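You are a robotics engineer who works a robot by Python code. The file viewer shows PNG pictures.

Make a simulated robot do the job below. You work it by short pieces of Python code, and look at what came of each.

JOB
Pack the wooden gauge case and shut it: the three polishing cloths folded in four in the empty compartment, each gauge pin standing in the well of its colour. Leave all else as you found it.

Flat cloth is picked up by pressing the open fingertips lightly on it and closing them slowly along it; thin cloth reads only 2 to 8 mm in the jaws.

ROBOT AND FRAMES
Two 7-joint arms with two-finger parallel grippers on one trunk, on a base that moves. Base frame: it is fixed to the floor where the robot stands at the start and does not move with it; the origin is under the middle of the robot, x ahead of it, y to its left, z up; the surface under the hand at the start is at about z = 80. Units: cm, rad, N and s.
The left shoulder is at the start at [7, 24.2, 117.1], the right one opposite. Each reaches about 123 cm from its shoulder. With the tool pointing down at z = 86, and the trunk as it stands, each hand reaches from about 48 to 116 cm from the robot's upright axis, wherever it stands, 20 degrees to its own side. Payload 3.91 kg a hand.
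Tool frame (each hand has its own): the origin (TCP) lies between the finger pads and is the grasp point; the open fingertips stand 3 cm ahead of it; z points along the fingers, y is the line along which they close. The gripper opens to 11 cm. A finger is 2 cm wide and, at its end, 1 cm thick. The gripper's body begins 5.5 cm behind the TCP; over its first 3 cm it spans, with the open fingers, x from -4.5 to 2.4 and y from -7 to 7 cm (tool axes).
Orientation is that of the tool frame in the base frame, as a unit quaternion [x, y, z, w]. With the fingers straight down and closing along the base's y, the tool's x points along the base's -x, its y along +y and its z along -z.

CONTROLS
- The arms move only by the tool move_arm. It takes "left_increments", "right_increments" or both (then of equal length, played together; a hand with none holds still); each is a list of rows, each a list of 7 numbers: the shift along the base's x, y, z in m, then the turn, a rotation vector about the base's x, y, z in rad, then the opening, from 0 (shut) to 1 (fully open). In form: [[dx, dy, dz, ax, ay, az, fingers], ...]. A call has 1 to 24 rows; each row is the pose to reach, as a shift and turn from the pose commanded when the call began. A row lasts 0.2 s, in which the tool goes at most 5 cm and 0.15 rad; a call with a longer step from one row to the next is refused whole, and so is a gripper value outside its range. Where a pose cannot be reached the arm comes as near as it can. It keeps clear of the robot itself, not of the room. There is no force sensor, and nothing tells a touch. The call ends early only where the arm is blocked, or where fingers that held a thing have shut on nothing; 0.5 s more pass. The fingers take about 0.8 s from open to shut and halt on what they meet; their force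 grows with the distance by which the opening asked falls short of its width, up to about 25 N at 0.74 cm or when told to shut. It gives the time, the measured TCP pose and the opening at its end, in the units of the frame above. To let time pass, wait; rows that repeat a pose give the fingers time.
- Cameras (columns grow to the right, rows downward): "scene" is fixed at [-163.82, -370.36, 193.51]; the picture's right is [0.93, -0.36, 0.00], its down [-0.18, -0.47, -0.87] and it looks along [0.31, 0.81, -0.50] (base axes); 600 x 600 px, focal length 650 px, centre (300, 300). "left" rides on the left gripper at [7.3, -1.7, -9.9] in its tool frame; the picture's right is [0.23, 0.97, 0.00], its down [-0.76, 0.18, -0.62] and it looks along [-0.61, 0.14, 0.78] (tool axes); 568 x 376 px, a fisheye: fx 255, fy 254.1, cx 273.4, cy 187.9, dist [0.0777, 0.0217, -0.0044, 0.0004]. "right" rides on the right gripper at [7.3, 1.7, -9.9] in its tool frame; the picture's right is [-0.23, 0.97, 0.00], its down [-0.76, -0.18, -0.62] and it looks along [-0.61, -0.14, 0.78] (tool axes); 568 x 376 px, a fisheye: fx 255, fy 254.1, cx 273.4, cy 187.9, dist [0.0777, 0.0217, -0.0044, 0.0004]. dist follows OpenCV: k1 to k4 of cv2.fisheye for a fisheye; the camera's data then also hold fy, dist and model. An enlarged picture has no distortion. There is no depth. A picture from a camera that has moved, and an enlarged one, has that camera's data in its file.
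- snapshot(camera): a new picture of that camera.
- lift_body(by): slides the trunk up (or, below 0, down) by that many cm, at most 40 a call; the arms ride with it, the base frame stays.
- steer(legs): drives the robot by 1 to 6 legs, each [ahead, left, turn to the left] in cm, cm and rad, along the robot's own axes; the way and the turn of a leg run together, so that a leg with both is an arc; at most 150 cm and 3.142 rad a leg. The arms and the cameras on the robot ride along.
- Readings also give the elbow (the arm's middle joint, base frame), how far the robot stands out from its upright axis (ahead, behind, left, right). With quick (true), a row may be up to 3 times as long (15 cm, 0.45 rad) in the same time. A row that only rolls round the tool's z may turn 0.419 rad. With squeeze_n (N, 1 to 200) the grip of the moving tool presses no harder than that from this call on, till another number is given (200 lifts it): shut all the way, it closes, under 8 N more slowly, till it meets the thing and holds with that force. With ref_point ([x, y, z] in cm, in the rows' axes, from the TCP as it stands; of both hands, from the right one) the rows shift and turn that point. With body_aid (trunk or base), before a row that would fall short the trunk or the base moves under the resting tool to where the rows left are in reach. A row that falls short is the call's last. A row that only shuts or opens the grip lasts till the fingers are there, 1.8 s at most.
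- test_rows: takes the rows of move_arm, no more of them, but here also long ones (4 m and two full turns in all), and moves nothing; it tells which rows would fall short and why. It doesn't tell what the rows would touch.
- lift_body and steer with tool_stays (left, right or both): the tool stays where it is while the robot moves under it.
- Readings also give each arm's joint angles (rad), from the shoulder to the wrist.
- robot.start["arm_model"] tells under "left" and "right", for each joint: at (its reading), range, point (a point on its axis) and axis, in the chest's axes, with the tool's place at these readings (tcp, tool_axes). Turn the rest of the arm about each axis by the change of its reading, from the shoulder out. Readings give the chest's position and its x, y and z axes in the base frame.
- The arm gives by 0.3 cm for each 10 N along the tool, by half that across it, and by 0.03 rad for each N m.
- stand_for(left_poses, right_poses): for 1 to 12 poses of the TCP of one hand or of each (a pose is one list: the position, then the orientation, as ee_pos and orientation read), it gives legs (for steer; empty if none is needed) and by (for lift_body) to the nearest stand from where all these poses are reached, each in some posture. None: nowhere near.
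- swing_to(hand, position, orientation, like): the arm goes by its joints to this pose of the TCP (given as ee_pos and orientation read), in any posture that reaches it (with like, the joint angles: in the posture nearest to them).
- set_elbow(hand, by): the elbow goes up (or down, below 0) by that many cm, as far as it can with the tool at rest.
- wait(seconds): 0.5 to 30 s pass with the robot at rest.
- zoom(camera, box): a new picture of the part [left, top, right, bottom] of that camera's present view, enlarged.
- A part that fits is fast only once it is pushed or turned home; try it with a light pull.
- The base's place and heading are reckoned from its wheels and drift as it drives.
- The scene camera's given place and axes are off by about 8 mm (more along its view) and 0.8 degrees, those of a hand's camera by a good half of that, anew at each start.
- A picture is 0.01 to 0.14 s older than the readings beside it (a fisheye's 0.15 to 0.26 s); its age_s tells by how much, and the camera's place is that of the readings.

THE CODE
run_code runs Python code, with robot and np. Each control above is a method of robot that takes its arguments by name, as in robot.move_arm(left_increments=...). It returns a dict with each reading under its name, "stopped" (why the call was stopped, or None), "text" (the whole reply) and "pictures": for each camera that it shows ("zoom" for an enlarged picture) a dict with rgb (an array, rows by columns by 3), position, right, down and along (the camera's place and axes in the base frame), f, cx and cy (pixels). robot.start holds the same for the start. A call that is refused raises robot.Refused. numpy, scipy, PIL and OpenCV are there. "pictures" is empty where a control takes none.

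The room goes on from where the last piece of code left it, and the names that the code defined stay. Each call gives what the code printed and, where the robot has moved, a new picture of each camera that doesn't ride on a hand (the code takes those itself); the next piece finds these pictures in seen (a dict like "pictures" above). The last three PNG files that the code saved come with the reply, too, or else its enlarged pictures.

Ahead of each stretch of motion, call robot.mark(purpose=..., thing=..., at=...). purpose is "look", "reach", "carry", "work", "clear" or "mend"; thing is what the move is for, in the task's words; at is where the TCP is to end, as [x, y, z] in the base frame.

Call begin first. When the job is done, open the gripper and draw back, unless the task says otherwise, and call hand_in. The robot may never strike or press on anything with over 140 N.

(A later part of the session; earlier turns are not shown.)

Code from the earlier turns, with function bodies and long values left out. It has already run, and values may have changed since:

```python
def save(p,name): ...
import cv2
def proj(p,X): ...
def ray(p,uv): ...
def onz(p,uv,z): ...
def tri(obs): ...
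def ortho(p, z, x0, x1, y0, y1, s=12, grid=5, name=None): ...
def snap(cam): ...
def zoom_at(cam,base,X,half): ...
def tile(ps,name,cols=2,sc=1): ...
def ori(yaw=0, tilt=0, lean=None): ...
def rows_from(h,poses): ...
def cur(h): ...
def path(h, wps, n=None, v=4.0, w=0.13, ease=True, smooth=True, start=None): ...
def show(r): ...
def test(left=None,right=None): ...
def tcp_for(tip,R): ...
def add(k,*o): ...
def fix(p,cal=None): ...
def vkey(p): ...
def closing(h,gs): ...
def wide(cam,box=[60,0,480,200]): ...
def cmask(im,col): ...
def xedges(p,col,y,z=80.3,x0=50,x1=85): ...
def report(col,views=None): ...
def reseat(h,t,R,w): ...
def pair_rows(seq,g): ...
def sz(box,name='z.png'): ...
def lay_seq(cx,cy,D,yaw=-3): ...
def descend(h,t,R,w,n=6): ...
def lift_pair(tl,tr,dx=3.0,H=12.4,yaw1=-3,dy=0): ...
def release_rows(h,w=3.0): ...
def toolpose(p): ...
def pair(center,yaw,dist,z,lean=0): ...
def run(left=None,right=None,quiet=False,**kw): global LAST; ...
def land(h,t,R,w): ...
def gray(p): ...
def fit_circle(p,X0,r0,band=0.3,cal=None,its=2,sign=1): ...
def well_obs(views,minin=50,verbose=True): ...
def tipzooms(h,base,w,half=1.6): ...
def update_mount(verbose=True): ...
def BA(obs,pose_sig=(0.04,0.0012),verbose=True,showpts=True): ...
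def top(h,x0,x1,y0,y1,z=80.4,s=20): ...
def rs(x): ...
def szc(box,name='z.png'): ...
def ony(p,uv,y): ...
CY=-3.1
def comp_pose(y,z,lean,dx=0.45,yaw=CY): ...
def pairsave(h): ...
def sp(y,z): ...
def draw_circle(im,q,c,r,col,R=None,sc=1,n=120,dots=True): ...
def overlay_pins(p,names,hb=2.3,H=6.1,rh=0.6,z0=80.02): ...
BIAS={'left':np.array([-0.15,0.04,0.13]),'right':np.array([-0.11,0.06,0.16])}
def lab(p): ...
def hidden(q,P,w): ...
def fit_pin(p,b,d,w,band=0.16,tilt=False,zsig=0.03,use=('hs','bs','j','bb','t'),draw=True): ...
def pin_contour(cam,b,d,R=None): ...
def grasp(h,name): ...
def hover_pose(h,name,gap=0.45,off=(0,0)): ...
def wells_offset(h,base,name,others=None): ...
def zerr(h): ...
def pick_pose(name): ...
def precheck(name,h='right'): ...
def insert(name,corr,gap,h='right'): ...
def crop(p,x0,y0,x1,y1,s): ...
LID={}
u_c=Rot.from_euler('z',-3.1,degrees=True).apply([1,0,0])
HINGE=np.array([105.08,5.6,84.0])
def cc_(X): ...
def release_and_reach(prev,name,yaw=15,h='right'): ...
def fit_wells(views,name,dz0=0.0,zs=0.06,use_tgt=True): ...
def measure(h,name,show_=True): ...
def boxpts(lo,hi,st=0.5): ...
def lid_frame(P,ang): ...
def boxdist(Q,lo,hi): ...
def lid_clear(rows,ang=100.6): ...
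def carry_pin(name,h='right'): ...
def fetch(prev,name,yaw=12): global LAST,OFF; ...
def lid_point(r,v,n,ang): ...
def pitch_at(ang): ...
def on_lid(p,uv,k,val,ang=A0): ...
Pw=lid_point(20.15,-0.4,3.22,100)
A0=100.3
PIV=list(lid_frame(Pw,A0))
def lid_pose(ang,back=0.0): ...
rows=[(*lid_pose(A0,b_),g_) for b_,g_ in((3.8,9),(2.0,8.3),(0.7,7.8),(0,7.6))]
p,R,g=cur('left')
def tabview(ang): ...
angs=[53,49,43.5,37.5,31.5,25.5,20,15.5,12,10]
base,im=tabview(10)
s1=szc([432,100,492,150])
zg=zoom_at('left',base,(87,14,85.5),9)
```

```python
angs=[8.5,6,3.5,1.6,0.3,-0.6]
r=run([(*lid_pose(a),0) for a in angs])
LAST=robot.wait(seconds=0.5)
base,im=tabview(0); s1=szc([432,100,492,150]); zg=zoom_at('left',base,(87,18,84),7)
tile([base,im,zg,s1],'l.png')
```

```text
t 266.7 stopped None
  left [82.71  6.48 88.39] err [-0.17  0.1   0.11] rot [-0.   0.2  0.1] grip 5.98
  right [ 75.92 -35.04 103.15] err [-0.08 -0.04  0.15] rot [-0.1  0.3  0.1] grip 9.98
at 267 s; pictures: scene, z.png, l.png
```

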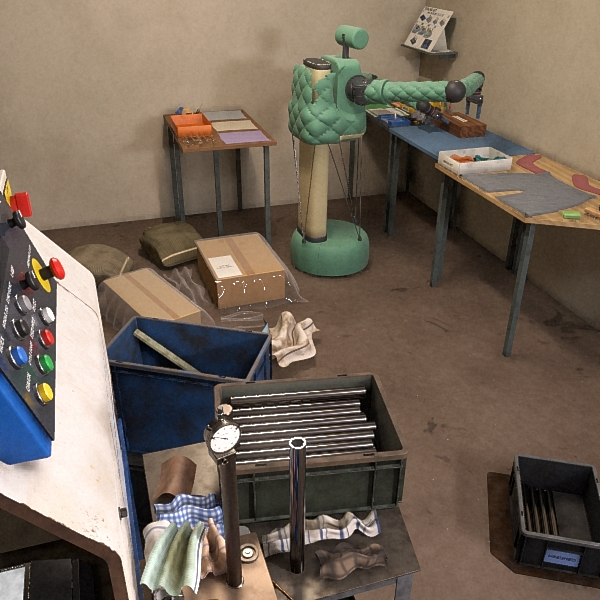

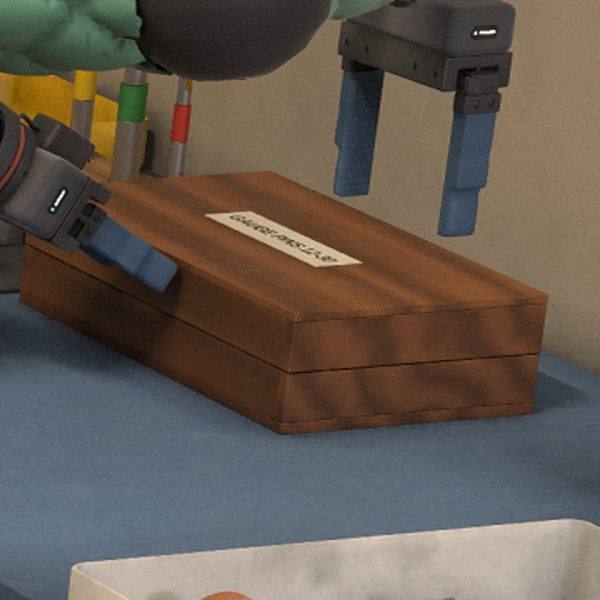

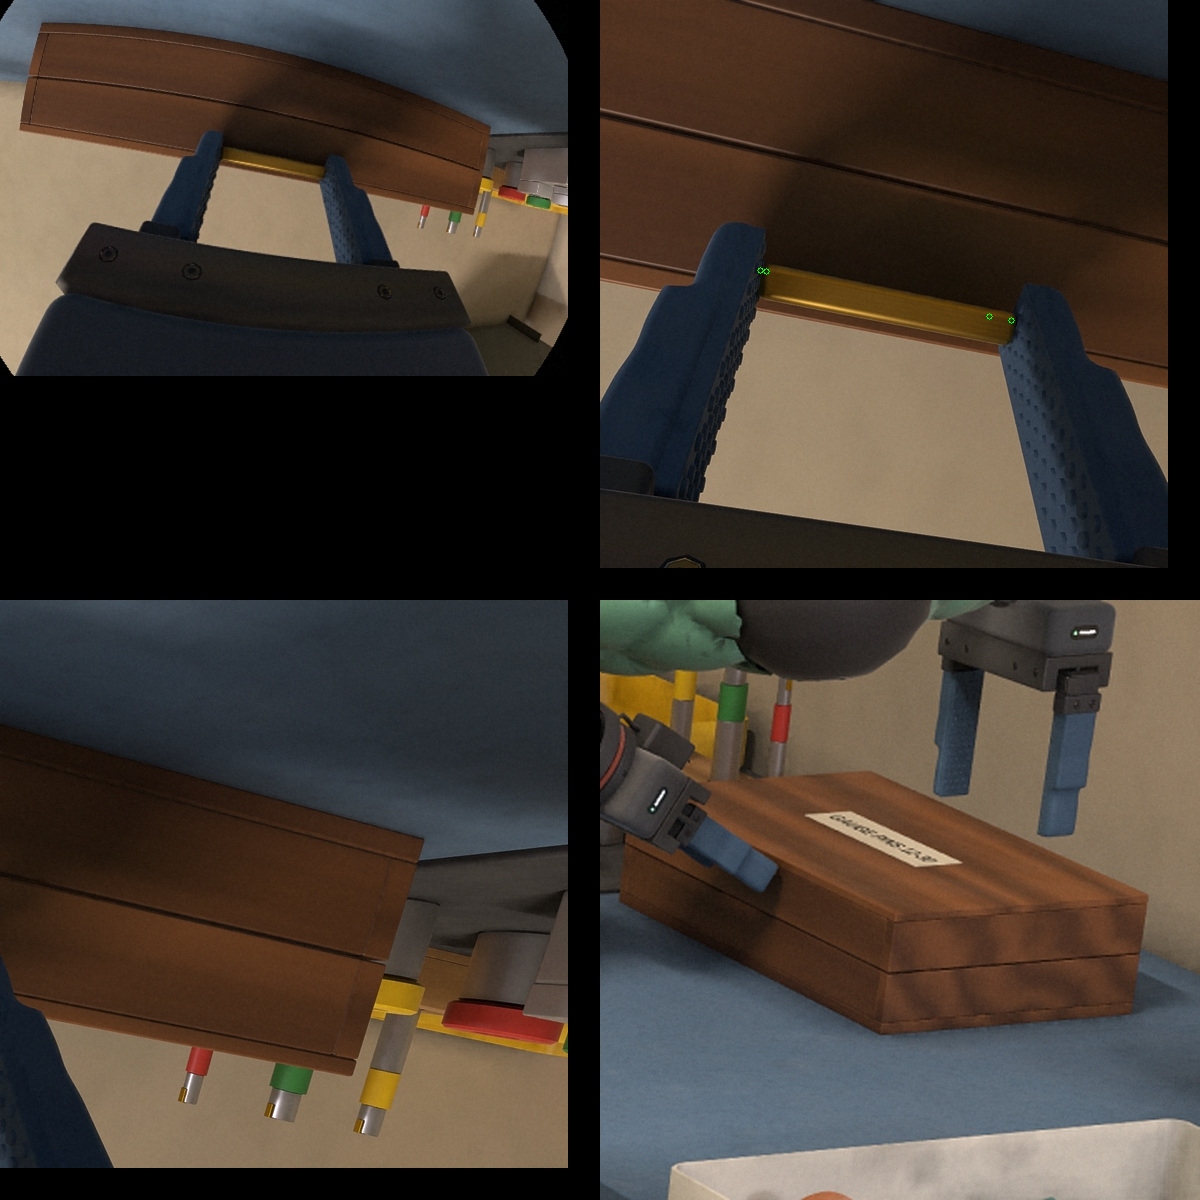

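```python
p,R,g=cur('left'); zt_=R.as_matrix()[:,2]
robot.mark(purpose='clear',thing='wooden gauge case lid',at=[73,14,101])
rows=[(p,R,7.5),(p-zt_*0.8,R,8.5)]
rows+=path('left',[(p-zt_*4.5,R,10),((73,14,101),ori(CY,-25),11)],n=9,start=rows[-1])
r=run(rows,squeeze_n=200)
LAST=robot.wait(seconds=1.0)
base=snap('left'); zg=zoom_at('left',base,(86,6,84),22); s1=szc([432,100,492,150]); s2=szc([385,95,525,185],'r.png')
tile([base,zg,s1,zoom_at('left',base,(86,0,84),4)],'l.png')
```

```text
t 270.0 stopped None
  left [ 72.84  14.01 101.16] err [-0.16  0.01  0.16] rot [ 0.1 -0.2 -0.2] grip 10.9
  right [ 75.91 -35.02 103.18] err [-0.09 -0.02  0.18] rot [-0.1  0.2  0.1] grip 9.98
at 271 s; pictures: scene, z.png, r.png, l.png
```

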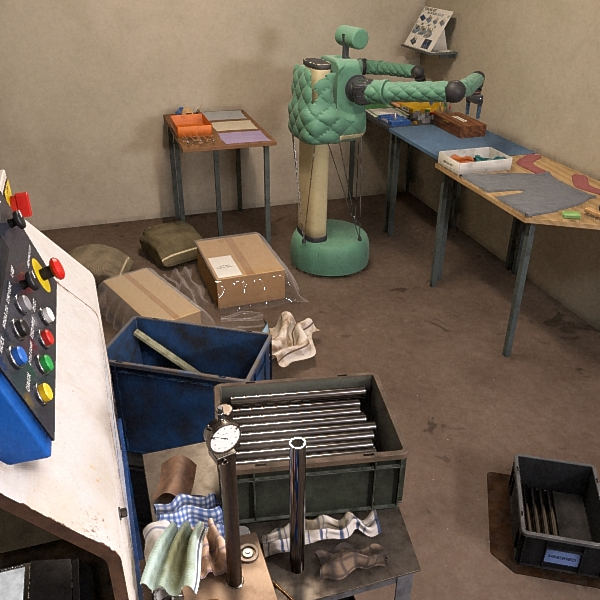

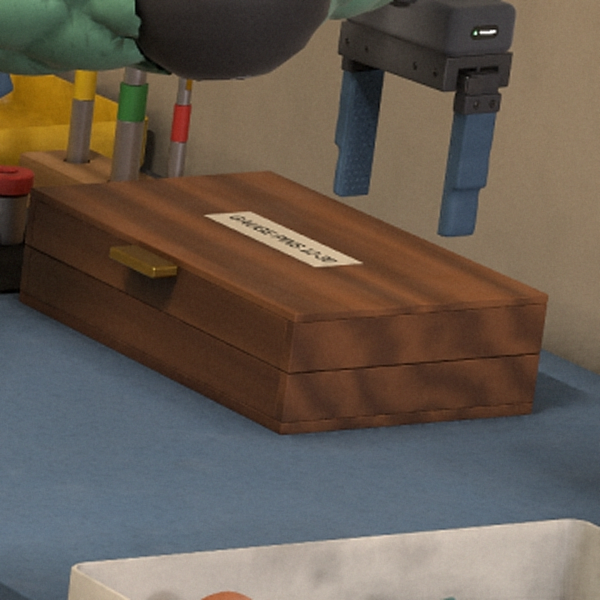

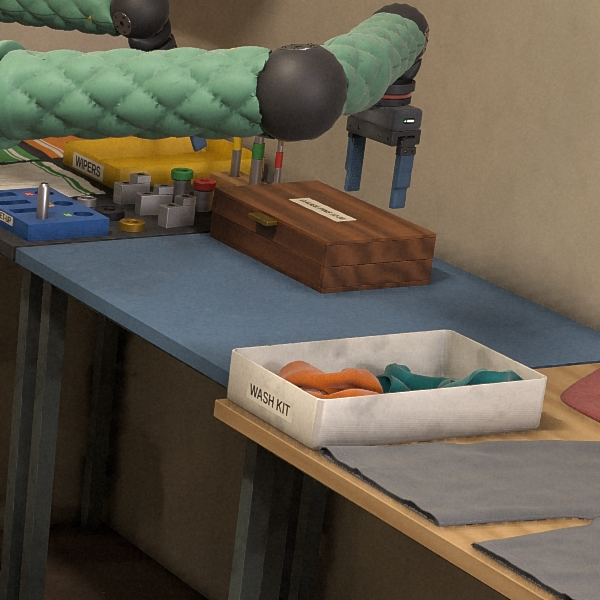

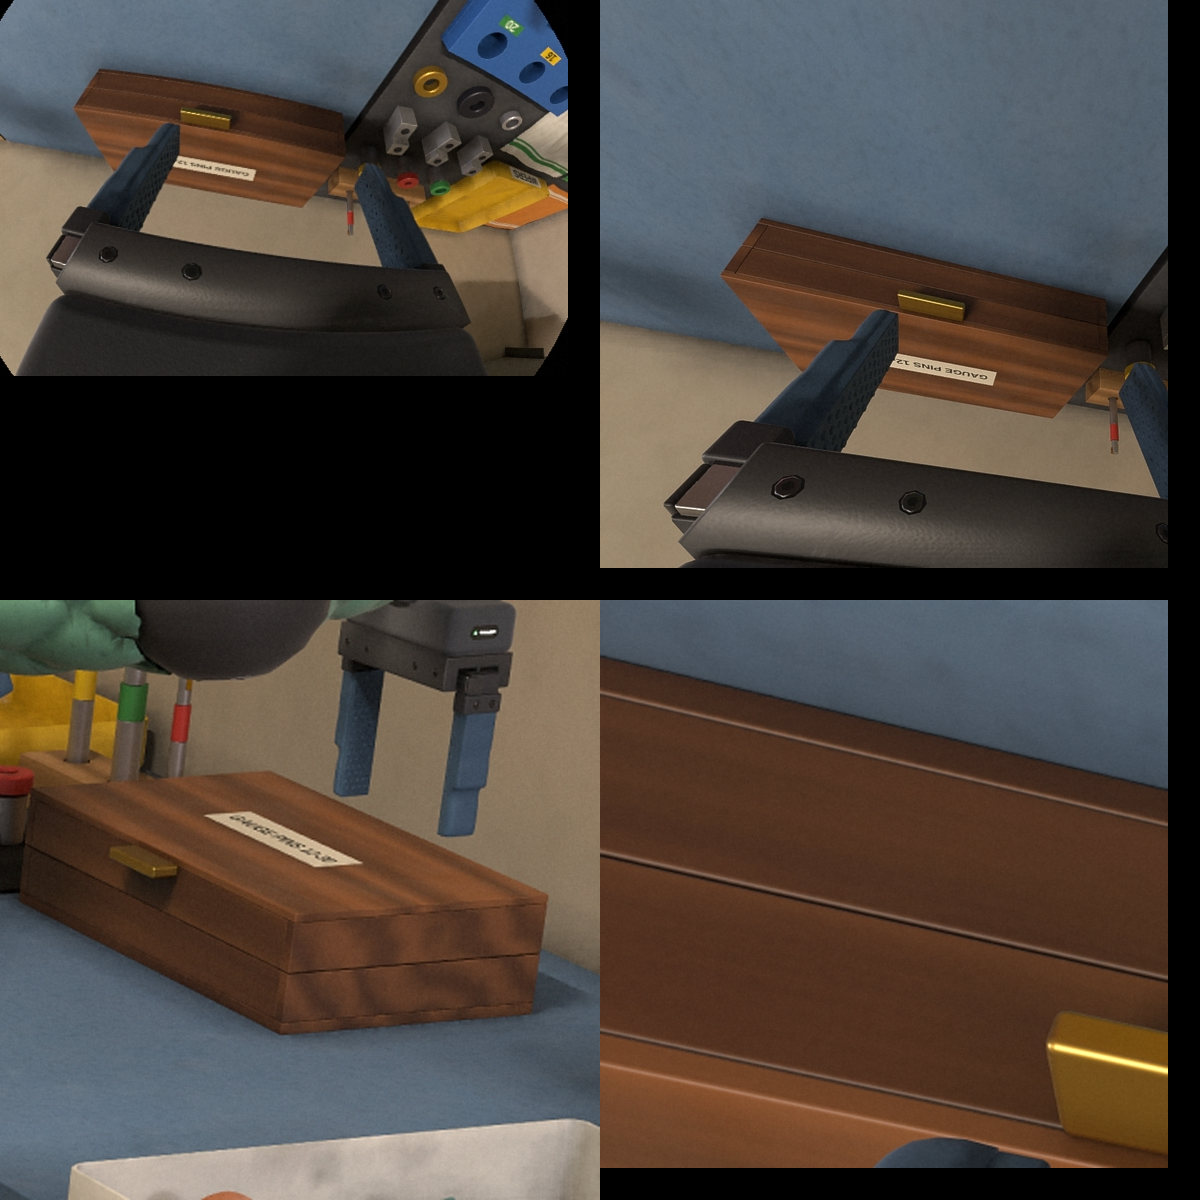

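Request:
hand_in()

```text
Handed in.
```

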